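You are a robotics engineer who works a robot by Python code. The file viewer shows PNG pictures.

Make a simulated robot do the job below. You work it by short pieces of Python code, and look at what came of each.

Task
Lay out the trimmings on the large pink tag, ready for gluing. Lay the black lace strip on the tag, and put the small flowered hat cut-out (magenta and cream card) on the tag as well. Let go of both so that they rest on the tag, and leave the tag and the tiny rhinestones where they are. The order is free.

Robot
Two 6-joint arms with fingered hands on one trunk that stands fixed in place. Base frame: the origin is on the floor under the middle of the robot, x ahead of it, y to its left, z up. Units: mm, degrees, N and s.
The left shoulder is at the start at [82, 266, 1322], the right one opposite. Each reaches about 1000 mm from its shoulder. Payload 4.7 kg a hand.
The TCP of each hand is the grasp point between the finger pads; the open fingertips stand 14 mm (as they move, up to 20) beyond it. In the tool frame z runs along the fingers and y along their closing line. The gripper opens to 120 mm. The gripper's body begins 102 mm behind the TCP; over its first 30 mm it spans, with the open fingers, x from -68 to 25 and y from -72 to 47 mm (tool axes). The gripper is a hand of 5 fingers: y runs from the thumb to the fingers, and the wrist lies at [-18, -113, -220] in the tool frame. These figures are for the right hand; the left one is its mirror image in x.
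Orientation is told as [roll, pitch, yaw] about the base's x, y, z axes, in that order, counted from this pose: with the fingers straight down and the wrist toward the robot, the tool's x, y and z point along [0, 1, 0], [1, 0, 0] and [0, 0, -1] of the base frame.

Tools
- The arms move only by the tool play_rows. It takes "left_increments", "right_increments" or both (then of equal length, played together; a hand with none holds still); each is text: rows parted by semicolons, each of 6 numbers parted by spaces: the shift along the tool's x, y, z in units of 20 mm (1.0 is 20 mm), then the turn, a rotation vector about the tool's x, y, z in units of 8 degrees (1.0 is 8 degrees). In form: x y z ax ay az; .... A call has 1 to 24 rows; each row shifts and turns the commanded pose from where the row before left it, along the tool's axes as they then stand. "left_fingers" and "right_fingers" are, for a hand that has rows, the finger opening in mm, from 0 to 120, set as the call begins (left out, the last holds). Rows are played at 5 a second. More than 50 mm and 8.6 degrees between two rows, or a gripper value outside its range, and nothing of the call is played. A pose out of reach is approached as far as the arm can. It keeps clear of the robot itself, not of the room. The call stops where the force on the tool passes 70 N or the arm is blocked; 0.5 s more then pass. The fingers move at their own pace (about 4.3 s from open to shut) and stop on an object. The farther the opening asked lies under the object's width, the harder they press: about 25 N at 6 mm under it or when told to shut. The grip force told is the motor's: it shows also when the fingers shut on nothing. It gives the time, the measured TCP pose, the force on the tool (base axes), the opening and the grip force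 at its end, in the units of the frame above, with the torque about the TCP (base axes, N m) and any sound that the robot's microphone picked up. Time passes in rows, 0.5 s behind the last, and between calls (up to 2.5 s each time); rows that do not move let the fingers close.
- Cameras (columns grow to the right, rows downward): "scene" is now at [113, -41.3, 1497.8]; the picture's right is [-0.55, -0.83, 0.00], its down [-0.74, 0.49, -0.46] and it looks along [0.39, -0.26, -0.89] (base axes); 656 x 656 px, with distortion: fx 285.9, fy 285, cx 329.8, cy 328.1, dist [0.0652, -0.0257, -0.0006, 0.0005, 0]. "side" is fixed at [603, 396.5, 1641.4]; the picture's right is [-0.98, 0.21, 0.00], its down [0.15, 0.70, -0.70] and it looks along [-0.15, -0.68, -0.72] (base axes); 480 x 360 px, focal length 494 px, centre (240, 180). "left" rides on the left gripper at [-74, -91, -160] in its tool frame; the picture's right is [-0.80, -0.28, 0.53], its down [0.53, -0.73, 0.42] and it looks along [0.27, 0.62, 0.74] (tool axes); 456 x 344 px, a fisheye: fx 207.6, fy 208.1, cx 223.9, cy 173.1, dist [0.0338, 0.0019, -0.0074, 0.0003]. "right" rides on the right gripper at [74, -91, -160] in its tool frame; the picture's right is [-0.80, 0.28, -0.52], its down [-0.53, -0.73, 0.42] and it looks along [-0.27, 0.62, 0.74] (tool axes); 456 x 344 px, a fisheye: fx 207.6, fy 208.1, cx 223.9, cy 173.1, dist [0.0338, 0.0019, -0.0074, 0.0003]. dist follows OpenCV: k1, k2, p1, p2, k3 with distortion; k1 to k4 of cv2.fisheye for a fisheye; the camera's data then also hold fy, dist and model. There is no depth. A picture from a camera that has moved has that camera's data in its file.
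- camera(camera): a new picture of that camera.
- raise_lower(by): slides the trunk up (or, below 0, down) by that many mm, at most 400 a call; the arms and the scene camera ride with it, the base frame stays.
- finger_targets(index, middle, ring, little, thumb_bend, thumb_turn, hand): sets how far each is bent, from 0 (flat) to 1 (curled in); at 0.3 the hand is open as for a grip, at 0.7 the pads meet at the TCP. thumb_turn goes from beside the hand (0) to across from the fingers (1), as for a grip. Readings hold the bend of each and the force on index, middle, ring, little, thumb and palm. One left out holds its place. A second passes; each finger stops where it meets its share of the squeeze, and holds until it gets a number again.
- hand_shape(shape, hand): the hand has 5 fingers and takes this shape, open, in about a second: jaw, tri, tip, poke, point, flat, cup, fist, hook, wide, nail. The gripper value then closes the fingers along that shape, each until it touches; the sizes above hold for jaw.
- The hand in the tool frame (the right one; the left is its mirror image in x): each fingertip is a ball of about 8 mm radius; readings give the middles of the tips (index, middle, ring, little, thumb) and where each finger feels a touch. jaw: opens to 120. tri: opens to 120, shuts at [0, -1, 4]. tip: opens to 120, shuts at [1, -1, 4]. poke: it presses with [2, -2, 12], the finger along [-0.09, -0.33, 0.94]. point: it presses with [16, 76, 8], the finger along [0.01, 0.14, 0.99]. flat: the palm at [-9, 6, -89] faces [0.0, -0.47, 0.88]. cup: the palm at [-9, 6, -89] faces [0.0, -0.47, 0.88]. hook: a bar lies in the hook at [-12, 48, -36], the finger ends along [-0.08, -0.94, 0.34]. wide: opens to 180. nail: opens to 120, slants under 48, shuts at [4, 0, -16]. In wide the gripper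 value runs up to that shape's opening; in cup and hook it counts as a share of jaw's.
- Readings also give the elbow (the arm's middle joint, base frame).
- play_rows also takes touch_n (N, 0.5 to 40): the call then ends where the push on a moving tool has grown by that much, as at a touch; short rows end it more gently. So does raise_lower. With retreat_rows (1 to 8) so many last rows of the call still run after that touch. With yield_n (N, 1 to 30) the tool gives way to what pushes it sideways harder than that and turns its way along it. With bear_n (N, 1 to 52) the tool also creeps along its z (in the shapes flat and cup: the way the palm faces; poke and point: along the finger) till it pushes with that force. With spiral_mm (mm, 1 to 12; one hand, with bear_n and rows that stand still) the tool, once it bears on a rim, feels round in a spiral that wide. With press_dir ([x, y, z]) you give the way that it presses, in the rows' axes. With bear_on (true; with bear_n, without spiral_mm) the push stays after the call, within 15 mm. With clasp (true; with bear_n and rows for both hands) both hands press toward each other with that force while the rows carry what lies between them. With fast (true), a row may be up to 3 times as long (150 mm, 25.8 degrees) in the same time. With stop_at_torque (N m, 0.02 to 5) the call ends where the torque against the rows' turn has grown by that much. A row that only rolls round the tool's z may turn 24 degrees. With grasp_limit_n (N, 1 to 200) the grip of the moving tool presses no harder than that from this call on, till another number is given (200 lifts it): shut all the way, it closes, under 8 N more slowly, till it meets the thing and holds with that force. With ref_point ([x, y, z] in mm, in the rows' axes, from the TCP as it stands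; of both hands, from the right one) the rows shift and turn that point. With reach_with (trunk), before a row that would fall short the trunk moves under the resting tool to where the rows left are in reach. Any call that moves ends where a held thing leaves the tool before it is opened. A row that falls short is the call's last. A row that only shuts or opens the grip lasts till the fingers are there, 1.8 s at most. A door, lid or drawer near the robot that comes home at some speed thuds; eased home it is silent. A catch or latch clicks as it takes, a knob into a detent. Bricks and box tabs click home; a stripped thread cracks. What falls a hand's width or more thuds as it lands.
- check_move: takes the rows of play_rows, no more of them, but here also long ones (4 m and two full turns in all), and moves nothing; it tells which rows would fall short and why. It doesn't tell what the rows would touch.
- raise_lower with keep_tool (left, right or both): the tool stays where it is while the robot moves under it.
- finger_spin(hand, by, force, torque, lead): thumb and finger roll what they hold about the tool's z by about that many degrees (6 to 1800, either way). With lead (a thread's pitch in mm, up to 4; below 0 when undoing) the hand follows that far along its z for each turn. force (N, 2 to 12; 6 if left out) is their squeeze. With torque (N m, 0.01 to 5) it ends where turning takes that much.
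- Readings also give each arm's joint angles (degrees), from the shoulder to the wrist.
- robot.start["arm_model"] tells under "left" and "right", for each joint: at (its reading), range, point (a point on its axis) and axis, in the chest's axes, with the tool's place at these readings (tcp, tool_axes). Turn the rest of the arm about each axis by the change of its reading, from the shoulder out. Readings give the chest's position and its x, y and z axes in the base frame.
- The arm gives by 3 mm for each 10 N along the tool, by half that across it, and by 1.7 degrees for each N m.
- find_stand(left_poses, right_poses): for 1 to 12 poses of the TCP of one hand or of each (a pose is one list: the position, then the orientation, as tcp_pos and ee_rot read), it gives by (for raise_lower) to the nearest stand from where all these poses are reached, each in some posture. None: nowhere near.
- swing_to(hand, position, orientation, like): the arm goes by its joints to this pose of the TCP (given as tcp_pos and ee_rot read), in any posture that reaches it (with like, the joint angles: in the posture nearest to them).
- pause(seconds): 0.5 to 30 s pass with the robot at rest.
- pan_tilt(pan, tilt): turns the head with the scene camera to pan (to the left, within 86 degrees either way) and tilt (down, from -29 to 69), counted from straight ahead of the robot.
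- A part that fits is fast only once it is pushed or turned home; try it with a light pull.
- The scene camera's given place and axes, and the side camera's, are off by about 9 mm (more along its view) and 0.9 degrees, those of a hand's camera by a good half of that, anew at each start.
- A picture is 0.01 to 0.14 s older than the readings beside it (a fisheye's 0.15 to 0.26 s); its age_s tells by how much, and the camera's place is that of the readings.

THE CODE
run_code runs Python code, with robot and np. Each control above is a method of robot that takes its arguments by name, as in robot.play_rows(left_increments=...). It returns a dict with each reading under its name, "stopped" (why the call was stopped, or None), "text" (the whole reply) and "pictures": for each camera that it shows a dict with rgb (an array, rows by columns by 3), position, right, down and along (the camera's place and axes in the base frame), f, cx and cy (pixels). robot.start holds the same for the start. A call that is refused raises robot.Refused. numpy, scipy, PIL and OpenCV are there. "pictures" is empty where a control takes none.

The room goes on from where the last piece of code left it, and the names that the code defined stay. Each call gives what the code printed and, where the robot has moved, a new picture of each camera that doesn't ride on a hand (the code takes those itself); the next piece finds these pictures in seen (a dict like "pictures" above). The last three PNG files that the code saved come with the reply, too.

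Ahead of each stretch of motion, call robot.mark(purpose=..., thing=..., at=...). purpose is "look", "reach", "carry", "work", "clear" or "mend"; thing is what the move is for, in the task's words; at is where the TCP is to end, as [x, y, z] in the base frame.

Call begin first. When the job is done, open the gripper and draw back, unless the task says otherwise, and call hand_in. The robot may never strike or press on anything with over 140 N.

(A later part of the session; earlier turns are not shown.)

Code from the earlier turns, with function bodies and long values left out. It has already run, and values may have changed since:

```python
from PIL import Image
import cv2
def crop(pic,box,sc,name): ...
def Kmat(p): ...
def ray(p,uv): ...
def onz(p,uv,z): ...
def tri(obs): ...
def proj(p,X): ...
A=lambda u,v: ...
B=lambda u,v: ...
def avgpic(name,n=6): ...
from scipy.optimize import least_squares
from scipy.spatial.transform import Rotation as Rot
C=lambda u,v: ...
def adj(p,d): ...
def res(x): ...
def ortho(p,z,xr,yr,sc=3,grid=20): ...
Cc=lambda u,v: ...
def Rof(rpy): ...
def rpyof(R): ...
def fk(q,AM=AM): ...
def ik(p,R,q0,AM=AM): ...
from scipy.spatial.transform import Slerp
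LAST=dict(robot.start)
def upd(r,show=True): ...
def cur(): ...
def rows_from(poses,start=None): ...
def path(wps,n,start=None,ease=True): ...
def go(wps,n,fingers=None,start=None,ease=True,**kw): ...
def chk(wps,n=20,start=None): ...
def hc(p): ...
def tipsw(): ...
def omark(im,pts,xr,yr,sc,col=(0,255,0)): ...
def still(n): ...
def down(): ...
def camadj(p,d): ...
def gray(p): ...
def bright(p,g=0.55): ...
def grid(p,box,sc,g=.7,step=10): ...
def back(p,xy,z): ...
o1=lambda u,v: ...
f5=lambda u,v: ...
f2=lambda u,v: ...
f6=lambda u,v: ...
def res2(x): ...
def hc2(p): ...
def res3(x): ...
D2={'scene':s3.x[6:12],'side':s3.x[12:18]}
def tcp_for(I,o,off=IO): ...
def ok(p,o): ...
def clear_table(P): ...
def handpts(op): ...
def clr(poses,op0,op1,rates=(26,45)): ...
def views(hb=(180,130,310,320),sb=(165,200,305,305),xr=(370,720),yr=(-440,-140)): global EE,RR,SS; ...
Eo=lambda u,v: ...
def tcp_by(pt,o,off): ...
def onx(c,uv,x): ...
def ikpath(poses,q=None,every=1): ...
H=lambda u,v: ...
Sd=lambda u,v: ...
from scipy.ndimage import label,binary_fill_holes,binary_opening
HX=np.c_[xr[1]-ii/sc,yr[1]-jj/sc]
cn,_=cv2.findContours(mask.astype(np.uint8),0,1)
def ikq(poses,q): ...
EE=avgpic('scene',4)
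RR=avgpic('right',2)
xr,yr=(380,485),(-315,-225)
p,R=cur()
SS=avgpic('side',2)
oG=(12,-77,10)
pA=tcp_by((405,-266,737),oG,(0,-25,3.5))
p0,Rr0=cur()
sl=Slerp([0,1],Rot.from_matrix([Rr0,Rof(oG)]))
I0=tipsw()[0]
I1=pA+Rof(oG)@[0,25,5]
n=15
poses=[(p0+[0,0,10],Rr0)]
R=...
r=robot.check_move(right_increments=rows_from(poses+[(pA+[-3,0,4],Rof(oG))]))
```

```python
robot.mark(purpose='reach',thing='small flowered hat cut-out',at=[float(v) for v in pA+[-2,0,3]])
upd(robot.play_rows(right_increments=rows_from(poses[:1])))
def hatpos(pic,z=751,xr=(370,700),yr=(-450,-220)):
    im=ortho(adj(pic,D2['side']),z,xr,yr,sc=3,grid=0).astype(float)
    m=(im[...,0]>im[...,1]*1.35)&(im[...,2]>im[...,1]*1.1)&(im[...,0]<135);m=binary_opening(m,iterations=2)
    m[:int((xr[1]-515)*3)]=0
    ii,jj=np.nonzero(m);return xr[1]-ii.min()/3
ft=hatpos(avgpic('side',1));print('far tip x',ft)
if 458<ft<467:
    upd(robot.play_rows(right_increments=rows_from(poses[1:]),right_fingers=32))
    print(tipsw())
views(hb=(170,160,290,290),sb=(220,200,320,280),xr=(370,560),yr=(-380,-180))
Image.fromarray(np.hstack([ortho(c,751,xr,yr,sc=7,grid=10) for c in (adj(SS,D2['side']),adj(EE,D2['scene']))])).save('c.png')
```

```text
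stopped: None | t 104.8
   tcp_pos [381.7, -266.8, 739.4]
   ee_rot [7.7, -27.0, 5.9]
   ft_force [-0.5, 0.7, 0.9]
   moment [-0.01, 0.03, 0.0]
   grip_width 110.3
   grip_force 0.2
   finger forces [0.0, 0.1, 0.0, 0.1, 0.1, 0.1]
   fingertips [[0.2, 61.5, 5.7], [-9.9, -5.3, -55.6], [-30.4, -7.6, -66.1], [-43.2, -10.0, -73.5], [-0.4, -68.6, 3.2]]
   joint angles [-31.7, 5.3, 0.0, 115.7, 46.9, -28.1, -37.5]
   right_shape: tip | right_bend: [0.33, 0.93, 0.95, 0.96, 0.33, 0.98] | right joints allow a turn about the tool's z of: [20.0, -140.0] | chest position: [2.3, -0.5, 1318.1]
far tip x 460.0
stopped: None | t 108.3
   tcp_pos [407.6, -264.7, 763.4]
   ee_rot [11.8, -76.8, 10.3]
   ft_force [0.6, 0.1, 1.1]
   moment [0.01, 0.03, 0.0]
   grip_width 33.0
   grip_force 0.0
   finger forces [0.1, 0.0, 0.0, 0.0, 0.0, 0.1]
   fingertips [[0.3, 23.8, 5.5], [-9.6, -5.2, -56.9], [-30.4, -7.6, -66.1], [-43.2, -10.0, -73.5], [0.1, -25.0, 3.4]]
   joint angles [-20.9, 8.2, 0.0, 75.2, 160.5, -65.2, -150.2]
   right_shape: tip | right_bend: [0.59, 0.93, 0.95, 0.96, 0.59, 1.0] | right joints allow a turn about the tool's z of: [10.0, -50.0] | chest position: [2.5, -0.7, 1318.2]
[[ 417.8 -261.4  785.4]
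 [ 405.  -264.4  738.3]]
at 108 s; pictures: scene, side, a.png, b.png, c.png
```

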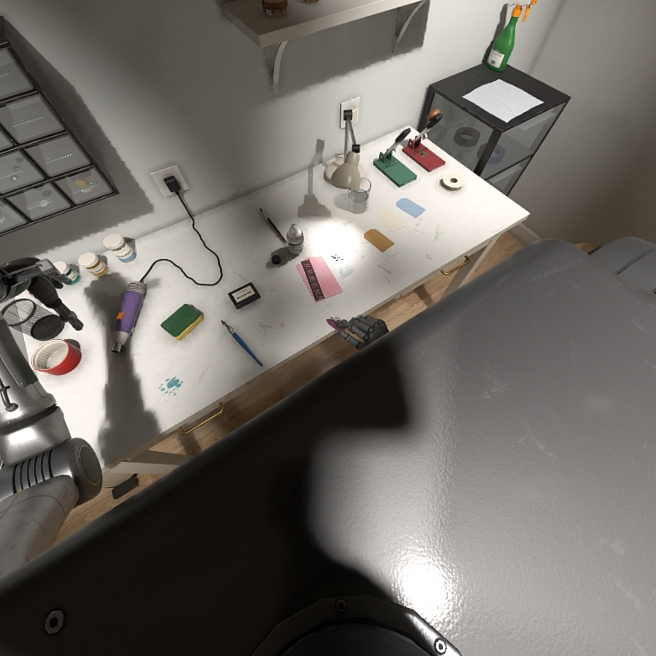

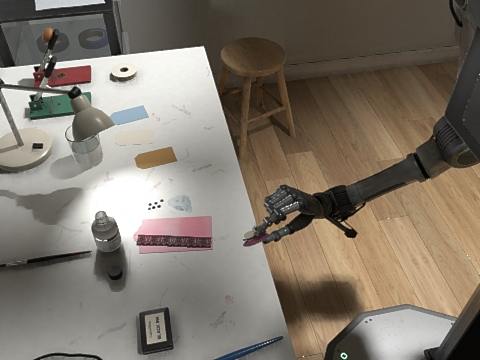

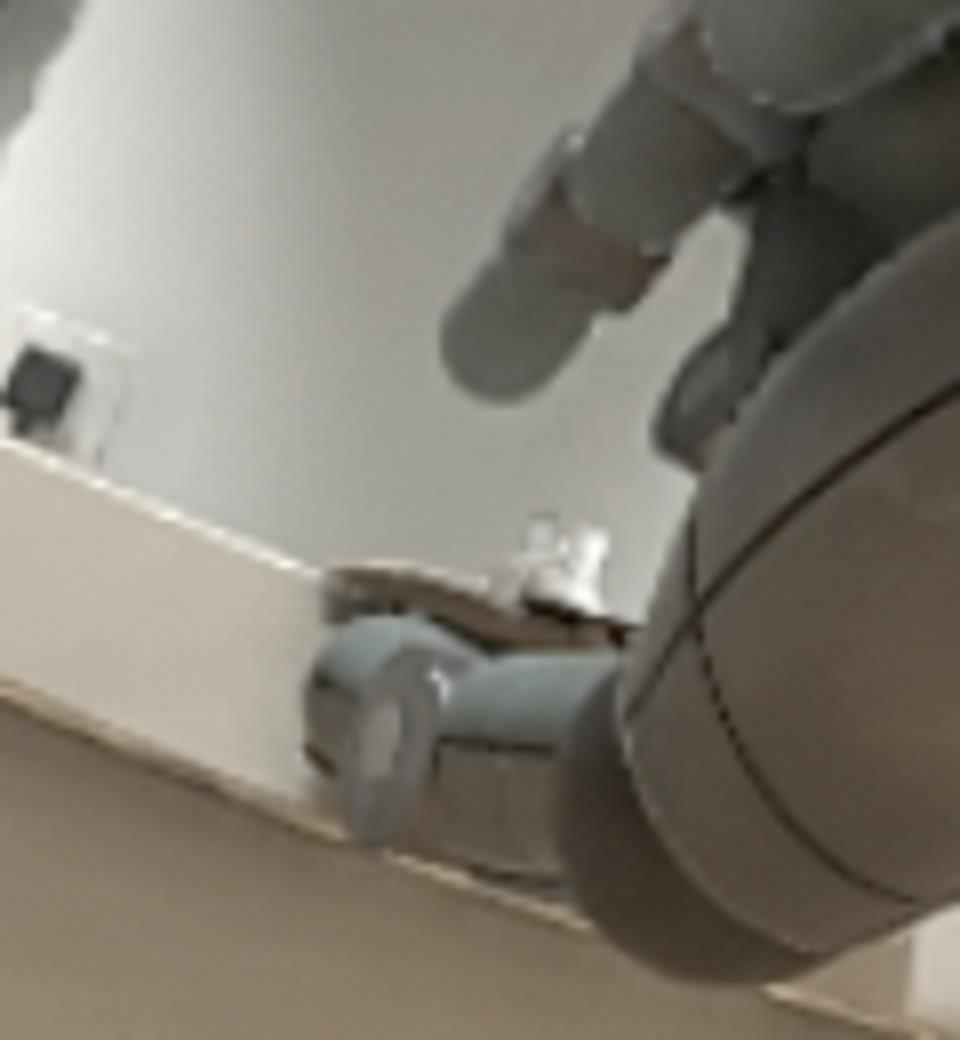

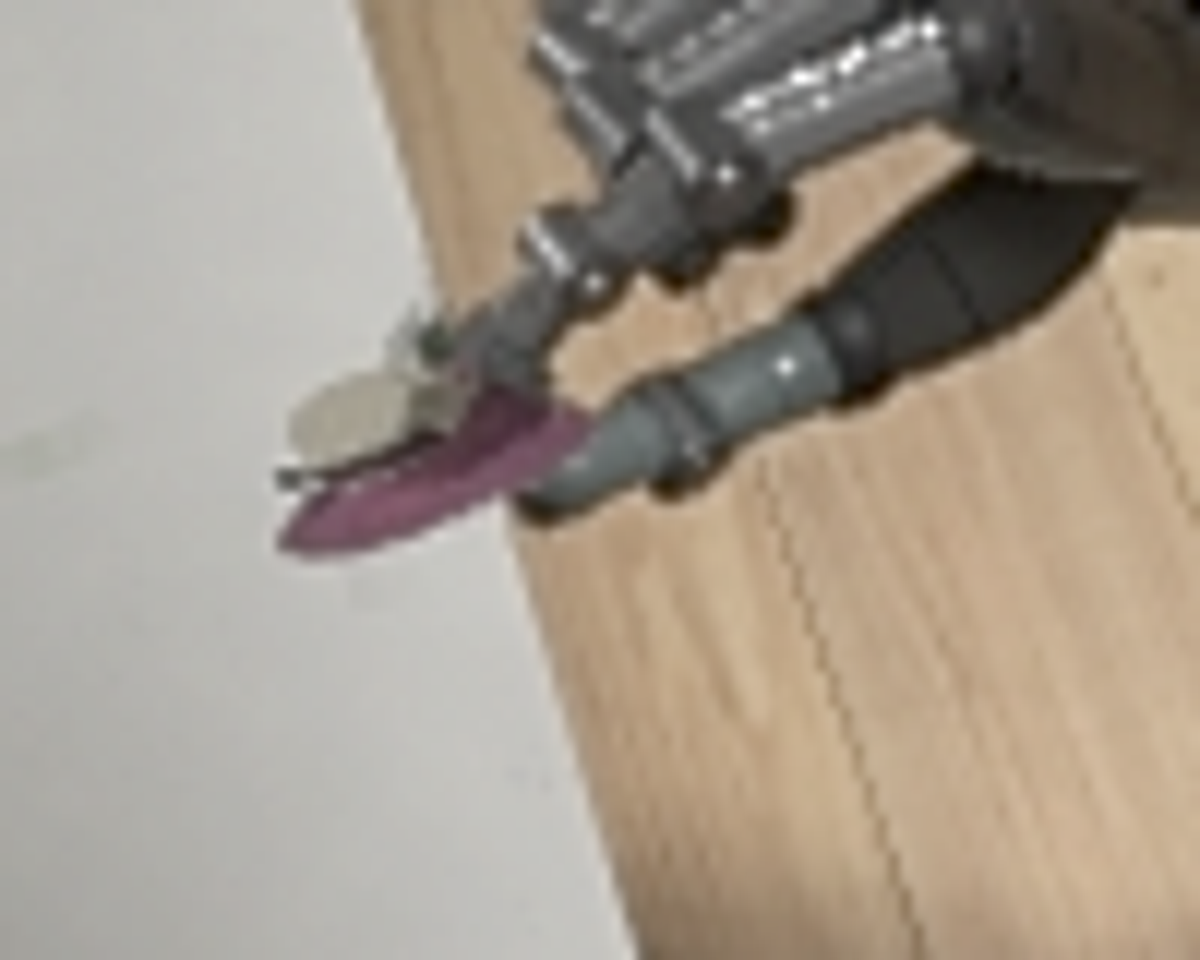

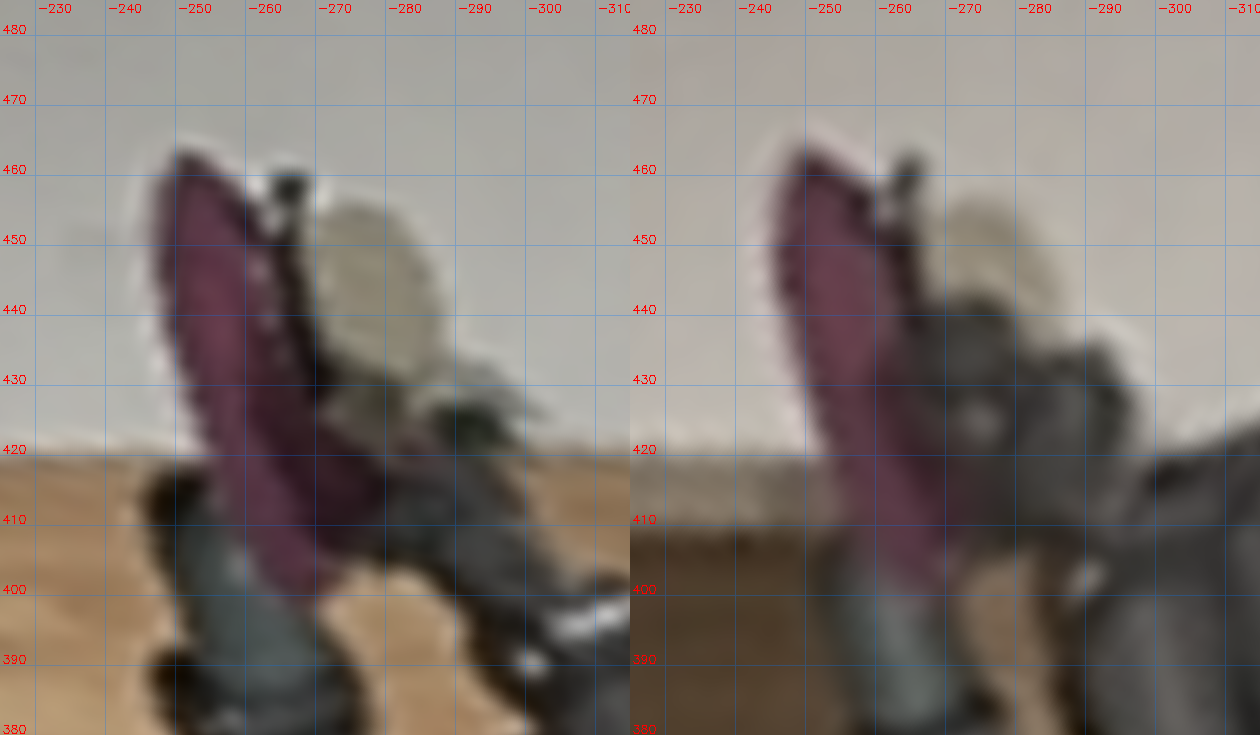

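```python
p,R=cur()
ps=[(p+np.array([-0.5*min(1,i/2),-2.5*min(1,i/2),2.5*min(1,i/6)]),R) for i in range(1,10)]
upd(robot.play_rows(right_increments=rows_from(ps),right_fingers=0,grasp_limit_n=8))
print(tipsw())
views(hb=(170,160,290,290),sb=(220,200,320,280),xr=(370,560),yr=(-380,-180))
Image.fromarray(np.hstack([ortho(c,755,xr,yr,sc=7,grid=10) for c in (adj(SS,D2['side']),adj(EE,D2['scene']))])).save('c.png')
```

```text
stopped: None | t 110.7
   tcp_pos [406.3, -267.4, 765.4]
   ee_rot [11.9, -76.8, 10.2]
   ft_force [0.2, 0.5, -0.6]
   moment [-0.02, -0.02, -0.01]
   grip_width 0.0
   grip_force 8.3
   finger forces [7.8, 0.0, 0.0, 0.0, 7.7, 0.1]
   fingertips [[2.5, 1.8, 4.0], [-9.6, -5.2, -63.4], [-30.2, -7.9, -70.4], [-42.4, -8.6, -79.9], [0.9, -11.1, 2.5]]
   joint angles [-21.3, 8.4, 0.0, 75.8, 160.7, -65.0, -150.0]
   right_mean force: [-0.2, 0.15, 0.11] | right_shape: tip | right_bend: [0.7, 0.97, 0.98, 0.99, 0.69, 1.0] | right_touch: [[1.4, -3.9, 4.7], -, -, -, [0.8, -3.5, 2.7]] | right joints allow a turn about the tool's z of: [0.0, -50.0] | chest position: [2.6, -0.7, 1318.2]
[[ 409.4 -263.5  766.4]
 [ 405.7 -266.1  754.1]]
at 111 s; pictures: scene, side, a.png, b.png, c.png
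```

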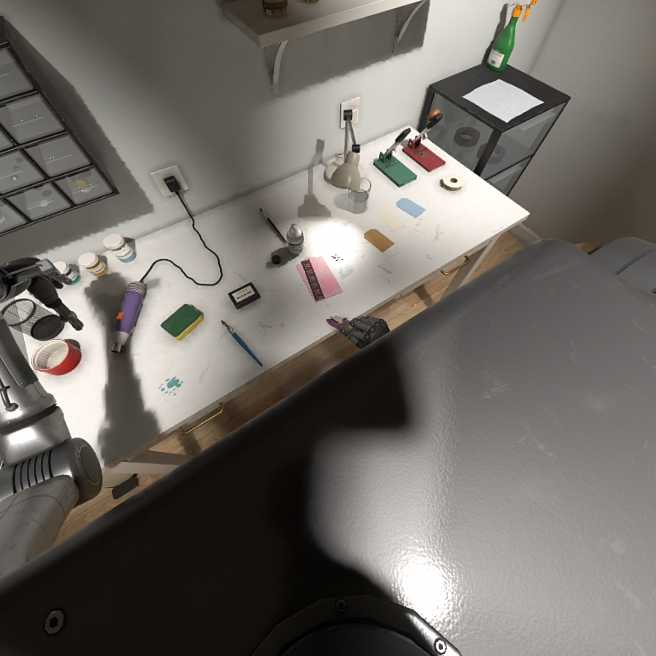

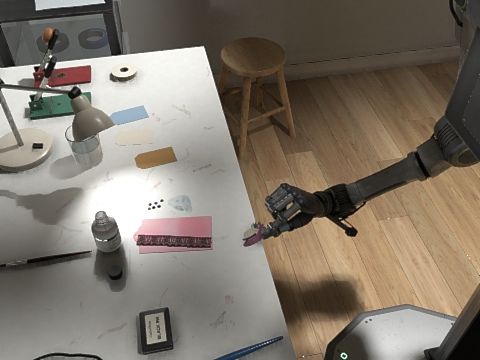

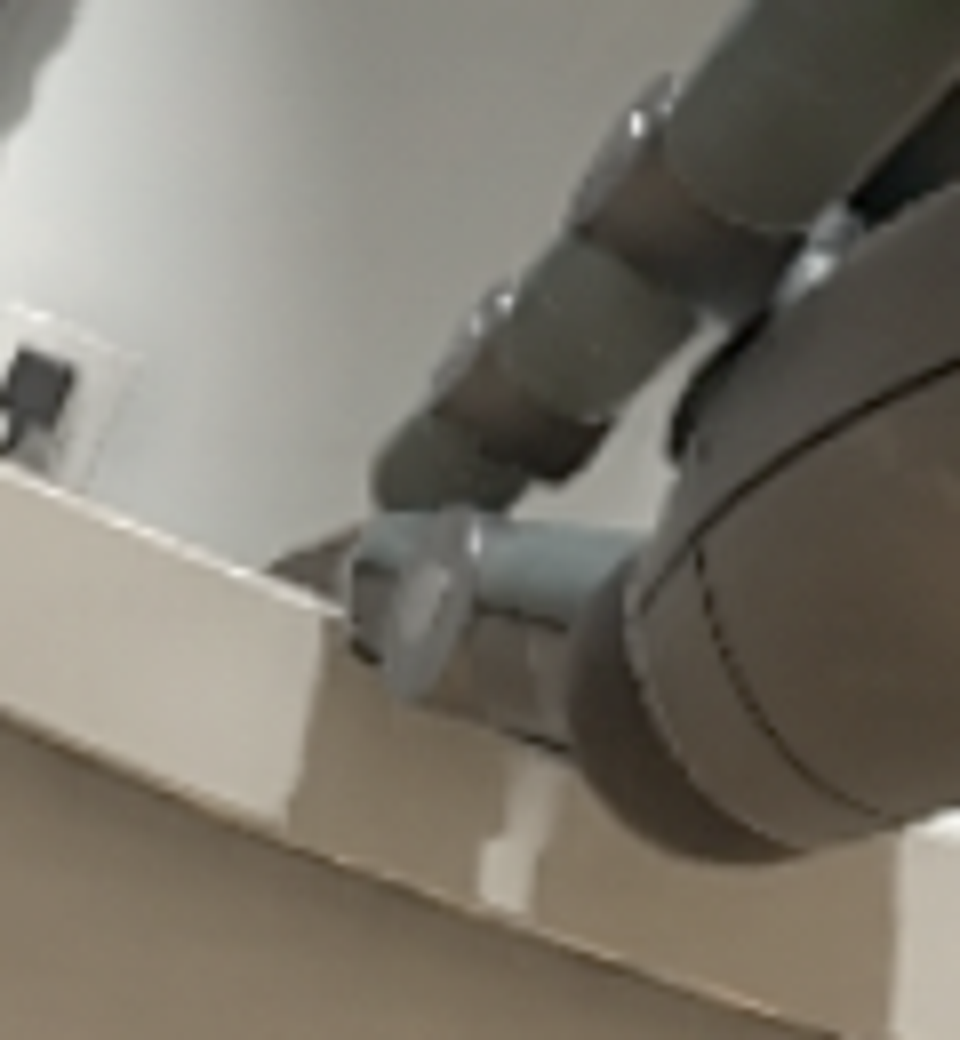

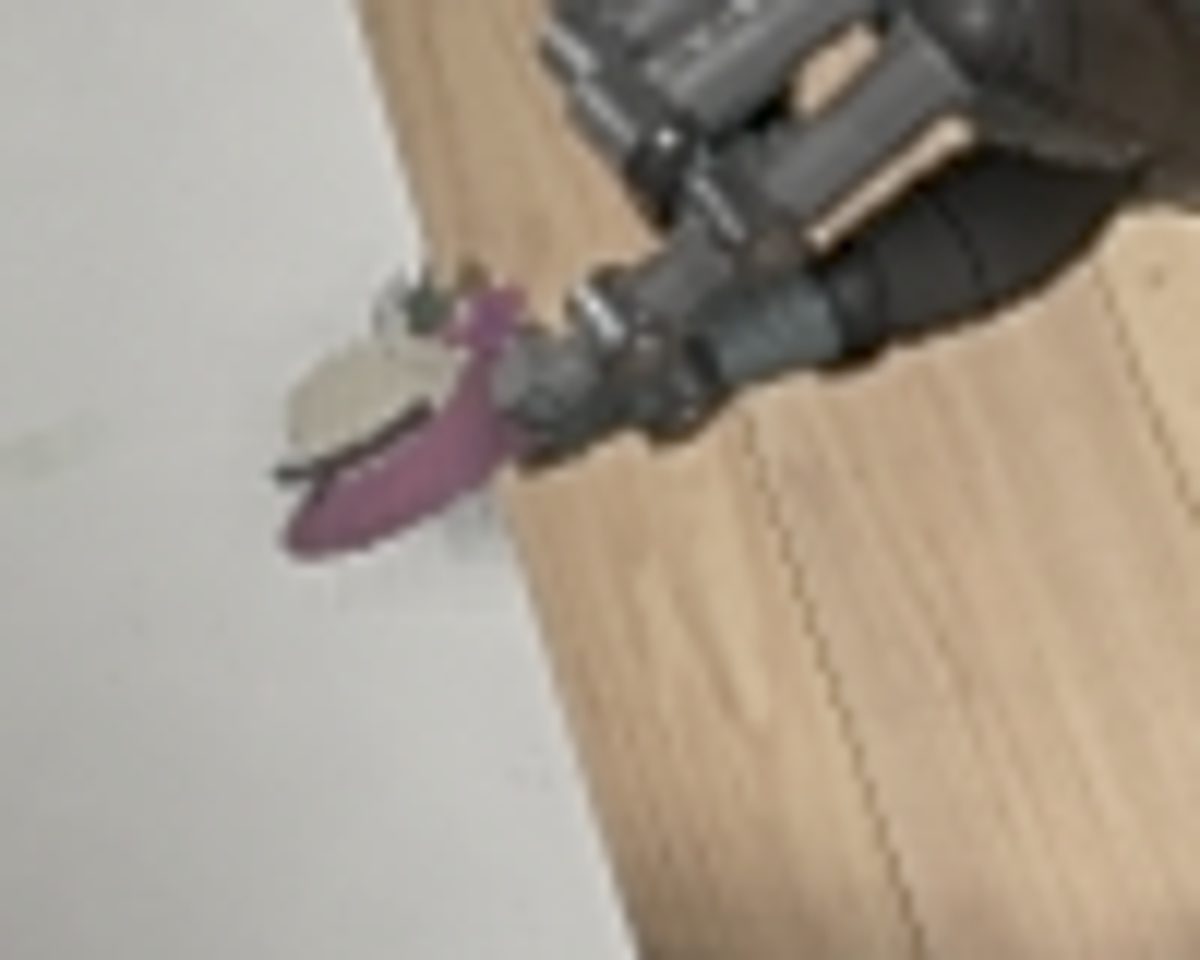

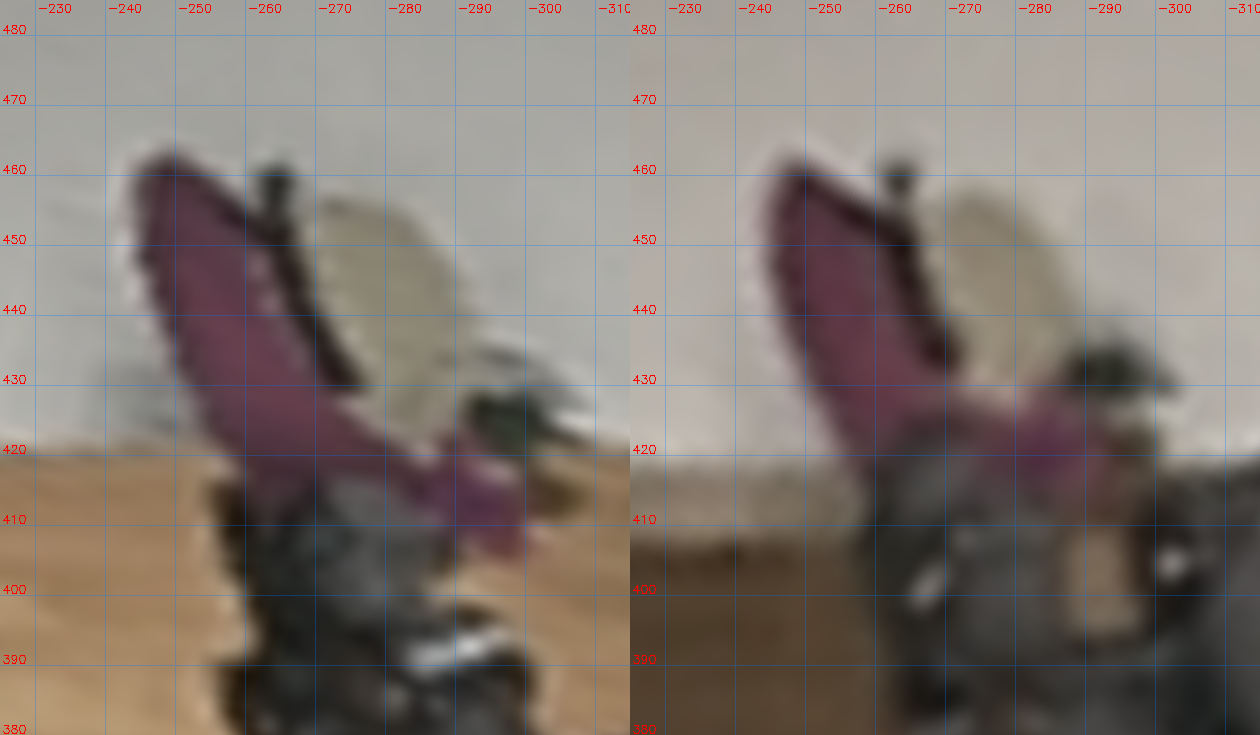

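```python
cd=adj(SS,D2['side']);cs=adj(EE,D2['scene'])
def o2p(c,u,v,z=755): return proj(c,[485-v/7,-225-u/7,z])[0]
feat={'tip':((484,-370.5,751),(168,155),(160,162)),'bow':((481,-384,752),(275,182),(270,180)),'band':((452.5,-390,752),(345,380),(312,352)),'flower':((437.5,-402,755),(467,510),(410,450)),'leaf':((447,-409,754),(505,418),(478,372))}
Mo=[];Wo=[]
for k,(m,a,b) in feat.items():
    X,e=tri([(cd,o2p(cd,*a)),(cs,o2p(cs,*b))]);print(k,X,e);Mo.append(m);Wo.append(X)
p,R=cur();PP=p+R@[1.1,-3.7,3.7];print('pinch',PP)
Mo=np.array(Mo,float);Wo=np.array(Wo)
def fr(x):
    Rr=Rot.from_rotvec(x[:3]).as_matrix();W=(Mo-[453,-391,751])@Rr.T+x[3:]
    return np.r_[((W-Wo)/[1.5,1.5,3]).ravel(),(W[0,2]-751)/.5,((PP-x[3:])@Rr[:,2])/.5]
f=least_squares(fr,np.r_[0,0,0,431,-270,757]);Rh=Rot.from_rotvec(f.x[:3]).as_matrix();ph=f.x[3:]
print(np.degrees(f.x[:3]),ph,'pinch in hat',Rh.T@(PP-ph)+[453,-391,751])
Rth=R.T@Rh;pth=R.T@(ph-p);print('normal in tool',(Rth[:,2]*100))
HM=np.c_[HX[::40]-[453,-391],np.zeros(len(HX[::40]))]
cT=np.array([577.5,-325.3,751.6]);RT=Rot.from_euler('z',-32,degrees=True).as_matrix()
def place(alpha,fall,lift=0):
    d=np.array([np.cos(np.radians(fall)),np.sin(np.radians(fall)),0]);ax=np.array([-d[1],d[0],0]);W=HM@RT.T+cT;piv=W[np.argmax(W@d)]
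    Ra=Rot.from_rotvec(ax*np.radians(alpha)).as_matrix();Rw=Ra@RT;pw=piv+Ra@(cT-piv)+[0,0,lift]
    Rt=Rw@Rth.T;return pw-Rt@pth,Rt
for al in (45,52):
  for fall in (-10,-25,-40):
    P,Q=place(al,fall);print(al,fall,P,rpyof(Q),ok(P,rpyof(Q)),clr([(P,Q)],0,0),ik(P,Q,[-14,5,0,105,10,-17,0])[0])
```

```text
tip [ 462.5 -248.6  754.6] [0.7, 0.7]
bow [ 459.  -263.6  755.8] [0.2, 0.2]
band [ 431.9 -267.9  762.5] [0.7, 0.7]
flower [ 415.  -279.4  769.8] [0.8, 0.8]
leaf [ 427.4 -289.7  764.9] [0.2, 0.2]
pinch [ 408.4 -265.2  761. ]
[-11.    7.4   1. ] [ 431.6 -270.1  759.1] pinch in hat [ 429.8 -385.8  750.9]
normal in tool [17.7 98.4 -3.3]
45 -10 [ 576.6 -313.2  796.8] [  9.8 -42.2 -23.8] 0.0 [28] [-11.2  -2.1   0.  103.7 -43.7 -18.   50. ]
45 -25 [ 574.7 -318.1  796.1] [ 23.5 -39.8 -37.2] 0.0 [28] [-11.5  -1.9   0.  103.  -51.1 -18.9  68.7]
45 -40 [ 571.  -321.7  793.2] [ 36.8 -37.8 -49.9] 0.0 [25] [-12.2  -2.5   0.  100.3 -70.7 -18.1  98.5]
52 -10 [ 582.3 -314.2  801.3] [  7.7 -35.4 -22.5] 0.0 [33] [ -8.8  -1.2   0.  107.5 -27.3 -29.4  33.8]
52 -25 [ 579.9 -320.5  800.6] [ 21.7 -32.9 -36.1] 0.0 [33] [ -9.5  -0.5   0.  106.9 -31.2 -29.2  51.2]
52 -40 [ 575.1 -325.2  797.3] [ 35.4 -30.9 -49.1] 0.0 [30] [-11.   -1.    0.  104.5 -42.8 -25.1  74.7]
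at 111 s; pictures: scene, side
```

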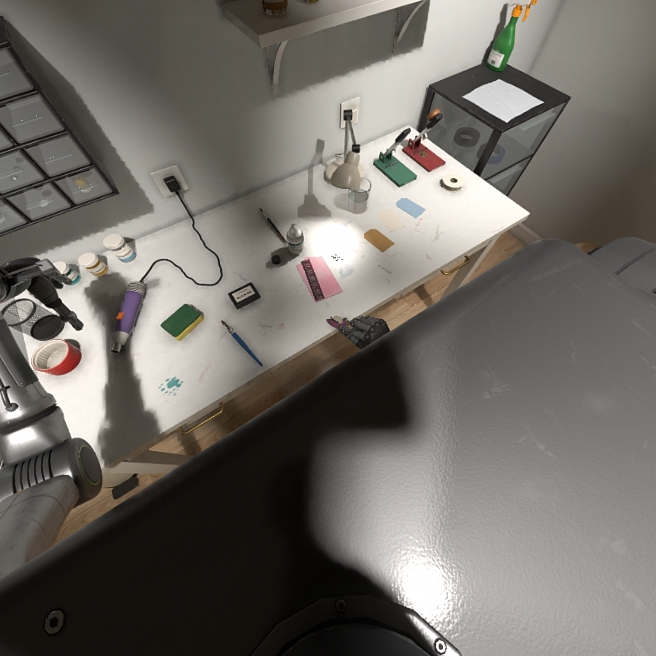

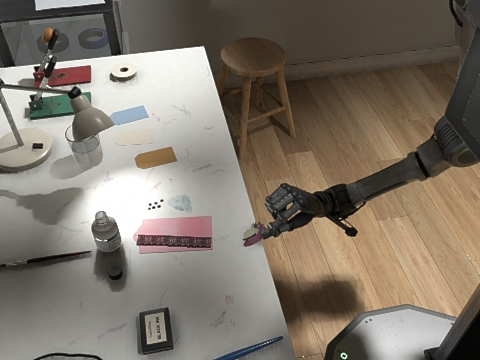

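```python
P,Q=place(51,-38,lift=12);print(P,rpyof(Q))
wp=[((410,-267,790),(13,-72,10)),((455,-270,828),(17,-54,7)),((525,-295,838),(24,-40,-12)),(P,Q)]
poses=path(wp,22);ikpath(poses);print(clr(poses,0,0))
print([round(float(((HM@Rth.T+pth)@Rr.T+pp)[:,2].min())) for pp,Rr in poses])
print(robot.check_move(right_increments=rows_from(poses+[place(51,-38)]))['text'])
```

```text
[ 575.2 -324.1  809.1] [ 33.8 -32.1 -47.5]
1 [ 406. -267.  771.] [ -22.    8.    0.   78.  160.  -63. -149.] 0.0
2 [ 407. -267.  777.] [ -23.    9.    0.   81.  159.  -60. -147.] 0.0
3 [ 409. -267.  785.] [ -24.    9.    0.   84.  157.  -56. -145.] 0.0
4 [ 411. -267.  793.] [ -25.    9.    0.   88.  155.  -52. -142.] 0.0
5 [ 416. -267.  802.] [ -26.   10.    0.   93.  152.  -46. -137.] 0.0
6 [ 425. -268.  811.] [ -26.   10.    0.   97.  147.  -40. -130.] 0.0
7 [ 436. -268.  819.] [ -26.   11.    0.  102.  140.  -33. -121.] 0.0
8 [ 449. -269.  826.] [ -25.   12.    0.  105.  130.  -28. -109.] 0.0
9 [ 461. -271.  830.] [-24.  12.   0. 108. 119. -24. -96.] 0.0
10 [ 474. -274.  832.] [-23.  12.   0. 109. 108. -20. -84.] 0.0
11 [ 489. -279.  835.] [-22.  11.   0. 111.  92. -17. -66.] 0.0
12 [ 503. -285.  837.] [-20.  11.   0. 112.  71. -15. -44.] 0.0
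13 [ 516. -291.  838.] [-18.  11.   0. 113.  51. -16. -22.] 0.0
14 [ 527. -296.  838.] [-17.  10.   0. 113.  34. -18.  -5.] 0.0
15 [ 537. -301.  837.] [-16.   8.   0. 113.  19. -18.  10.] 0.0
16 [ 545. -305.  834.] [-16.   6.   0. 112.   5. -18.  24.] 0.0
17 [ 553. -309.  830.] [-15.   4.   0. 111.  -7. -19.  36.] 0.0
18 [ 560. -313.  825.] [-14.   3.   0. 110. -18. -20.  47.] 0.0
19 [ 565. -317.  820.] [-13.   1.   0. 109. -26. -22.  55.] 0.0
20 [ 570. -320.  816.] [-12.   0.   0. 108. -33. -24.  62.] 0.0
21 [ 573. -322.  812.] [-12.  -1.   0. 107. -37. -25.  67.] 0.0
22 [ 575. -324.  809.] [-11.  -1.   0. 107. -40. -26.  70.] 0.0
[7, 12, 18, 25, 32, 41, 49, 56, 60, 63, 66, 68, 69, 70, 69, 66, 62, 57, 53, 48, 45, 42]
[755, 761, 767, 773, 778, 784, 789, 792, 793, 794, 795, 795, 795, 794, 792, 789, 785, 780, 775, 771, 767, 764]
every row is in reach
right fingertips at the last pose, as now bent (base frame): [[580.0, -325.0, 796.0], [523.0, -333.0, 834.0], [507.0, -347.0, 828.0], [496.0, -357.0, 827.0], [571.0, -318.0, 789.0]]
at 111 s; pictures: scene, side
```

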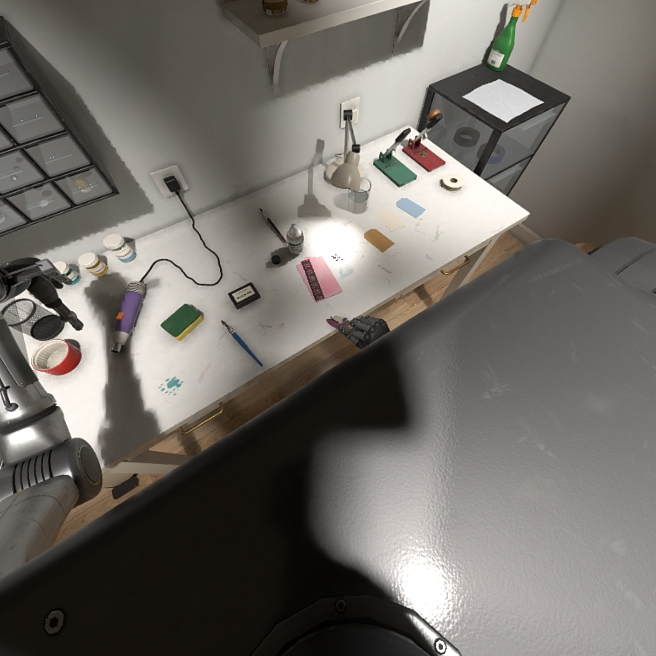

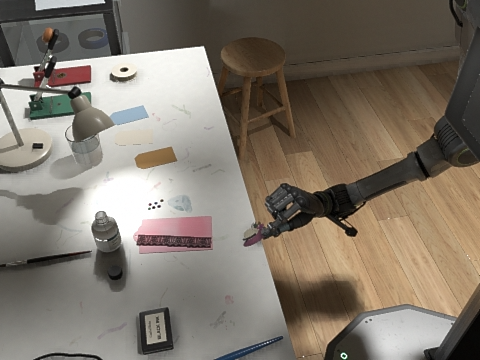

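```python
robot.mark(purpose='carry',thing='small flowered hat cut-out',at=[float(v) for v in place(51,-38)[0]])
poses=path(wp,24)
upd(robot.play_rows(right_increments=rows_from(poses)))
def hatview(hb=(165,200,265,300),sb=(150,195,230,260)):
    global RR,SS,EE
    SS=avgpic('side',2);EE=avgpic('scene',2);RR=avgpic('right',2)
    p,R=cur();cont=cn[0][::12,0,:];Cm=np.c_[495-cont[:,1]/10-453,-355-cont[:,0]/10+391,np.zeros(len(cont))];W=(Cm@Rth.T+pth)@R.T+p
    for pic,c,box,sc,nm in ((RR,hc2(RR),hb,10,'a'),(SS,adj(SS,D2['side']),sb,14,'b'),(EE,adj(EE,D2['scene']),(295,245,365,315),14,'c')):
        im=grid(pic,box,sc)
        for uv in (proj(c,W)-box[:2]+.5)*sc: cv2.circle(im,(int(uv[0]),int(uv[1])),1,(0,255,0),-1)
        Image.fromarray(im).save(nm+'.png')
hatview()
```

```text
stopped: None | t 116.2
   tcp_pos [574.4, -324.8, 810.0]
   ee_rot [34.0, -32.0, -47.5]
   ft_force [0.5, 1.0, 0.2]
   moment [0.03, 0.0, 0.0]
   grip_width 0.0
   grip_force 7.5
   finger forces [8.9, 0.0, 0.0, 0.0, 9.0, 0.1]
   fingertips [[2.5, 1.8, 4.0], [-9.2, -3.2, -70.5], [-29.2, -5.5, -78.1], [-44.8, -6.2, -84.0], [0.9, -11.1, 2.5]]
   joint angles [-11.5, -1.0, 0.0, 107.3, -39.7, -26.0, 69.4]
   right_shape: tip | right_bend: [0.7, 1.0, 1.0, 1.0, 0.69, 1.0] | right_touch: [[1.6, -2.9, 4.4], -, -, -, [0.1, -3.6, 3.7]] | right joints allow a turn about the tool's z of: [120.0, -20.0] | chest position: [3.9, 0.2, 1318.2]
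at 116 s; pictures: scene, side, a.png, b.png, c.png
```

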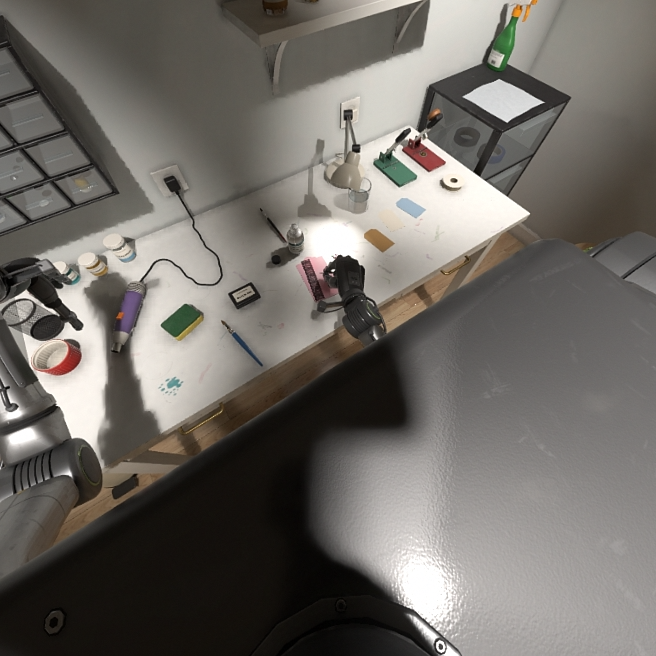

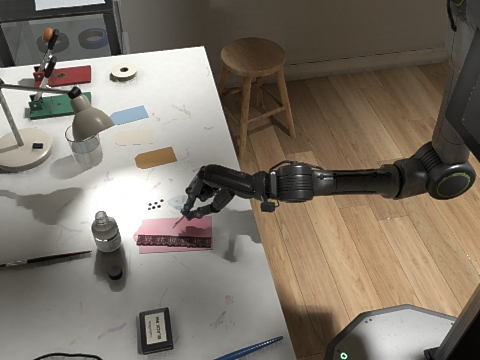

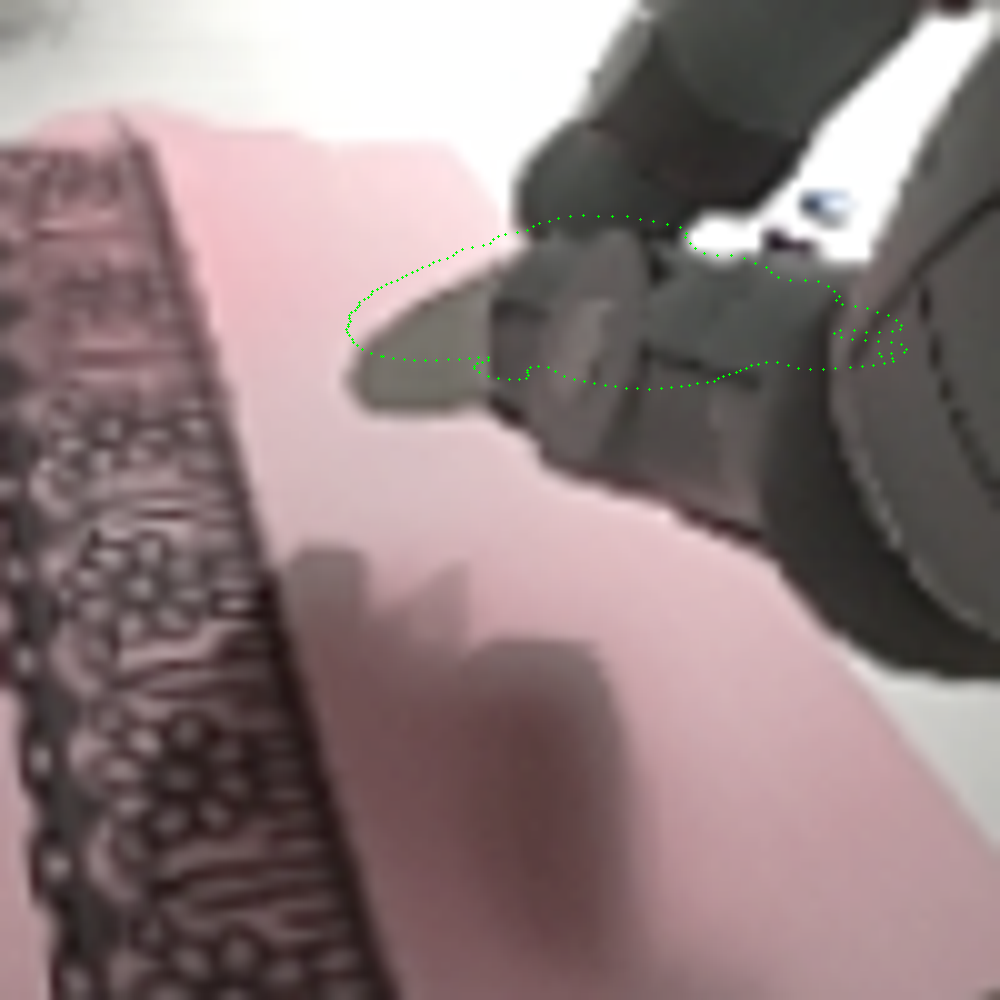

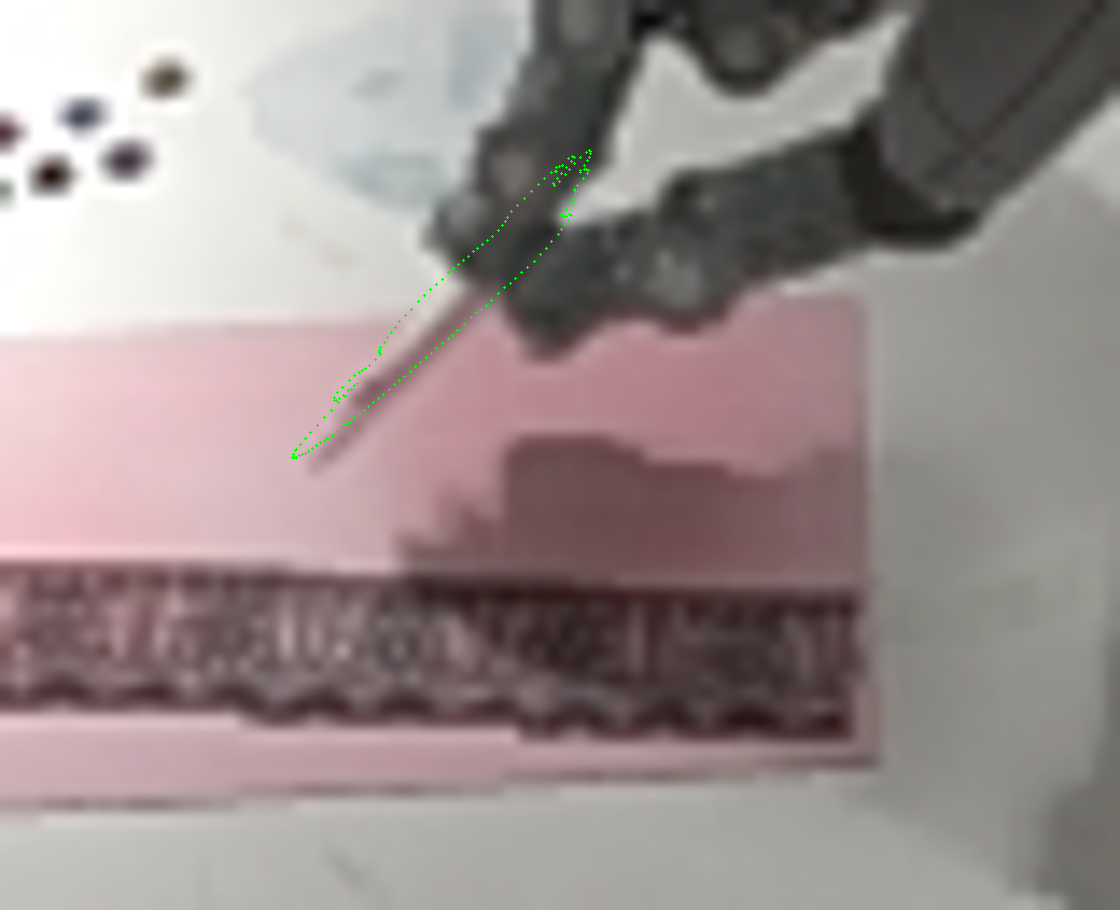

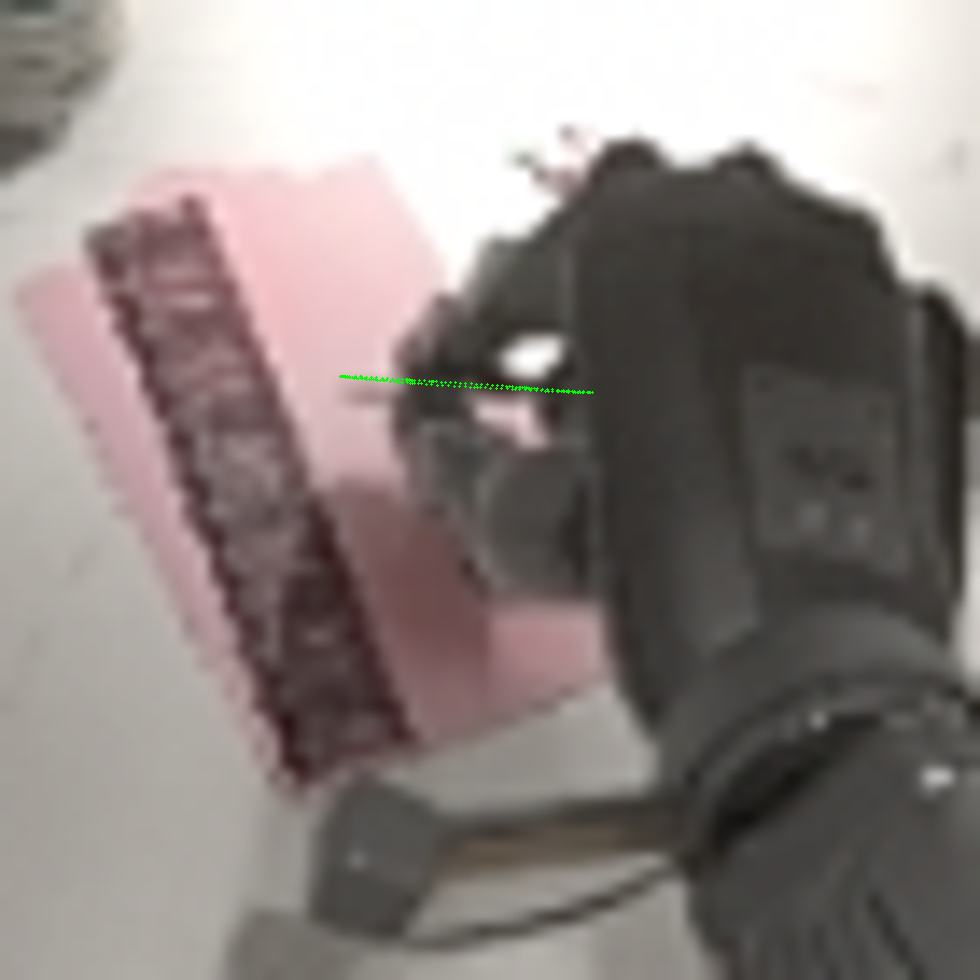

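```python
X,e=tri([(hc2(RR),(199.7,238.5)),(adj(SS,D2['side']),(171.5,228.2)),(adj(EE,D2['scene']),(319.1,272.9))]);print('tip',X,e)
p,R=cur();pin=np.array([1.0,-3.5,3.8]);tm=Rth@np.array([484.3-453,-369.5+391,0])+pth;to=R.T@(X-p);print(R@tm+p,np.linalg.norm(tm-pin),np.linalg.norm(to-pin))
a=(tm-pin)/np.linalg.norm(tm-pin);b=(to-pin)/np.linalg.norm(to-pin);w=np.cross(a,b);print(np.degrees(w))
dR=Rot.from_rotvec(w).as_matrix();Rth=dR@Rth;pth=pin+dR@(pth-pin)
P,Q=place(52,-38,lift=0);print(P,rpyof(Q),'lowest now',((HM@Rth.T+pth)@R.T+p)[:,2].min())
poses=path([(P,Q)],5);t=robot.check_move(right_increments=rows_from(poses))['text'];print(t)
if 'every row' in t and np.linalg.norm(P-p)<18 and np.degrees(np.linalg.norm(w))<9:
    upd(robot.play_rows(right_increments=rows_from(poses),touch_n=1.5));hatview()
```

```text
tip [ 613.1 -320.3  763.1] [0.5, 1.1, 0.8]
[ 615.  -324.3  765.2] 56.799866172678705 57.06024557100012
[4.7 1.4 0.4]
[ 575.4 -324.3  797.8] [ 33.7 -35.3 -50.2] lowest now 762.3304200302568
every row is in reach
right fingertips at the last pose, as now bent (base frame): [[581.0, -325.0, 796.0], [519.0, -330.0, 838.0], [503.0, -344.0, 833.0], [492.0, -354.0, 830.0], [572.0, -318.0, 788.0]]
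stopped: None | t 118.4
   tcp_pos [574.3, -323.2, 795.7]
   ee_rot [33.5, -35.3, -50.4]
   ft_force [0.4, -0.7, 1.2]
   moment [0.03, -0.04, 0.0]
   grip_width 0.0
   grip_force 8.0
   finger forces [9.3, 0.1, 0.0, 0.1, 9.0, 0.0]
   fingertips [[2.5, 1.8, 4.0], [-9.2, -3.2, -70.5], [-29.2, -5.5, -78.1], [-44.8, -6.2, -84.0], [0.9, -11.1, 2.5]]
   joint angles [-11.5, -3.3, 0.0, 103.2, -58.1, -23.5, 84.1]
   right_shape: tip | right_bend: [0.7, 1.0, 1.0, 1.0, 0.69, 1.0] | right_touch: [[0.9, -3.1, 4.6], -, -, -, [1.0, -4.8, 2.5]] | right joints allow a turn about the tool's z of: [30.0, -20.0] | chest position: [3.7, 0.3, 1318.2]
at 118 s; pictures: scene, side, a.png, b.png, c.png
```

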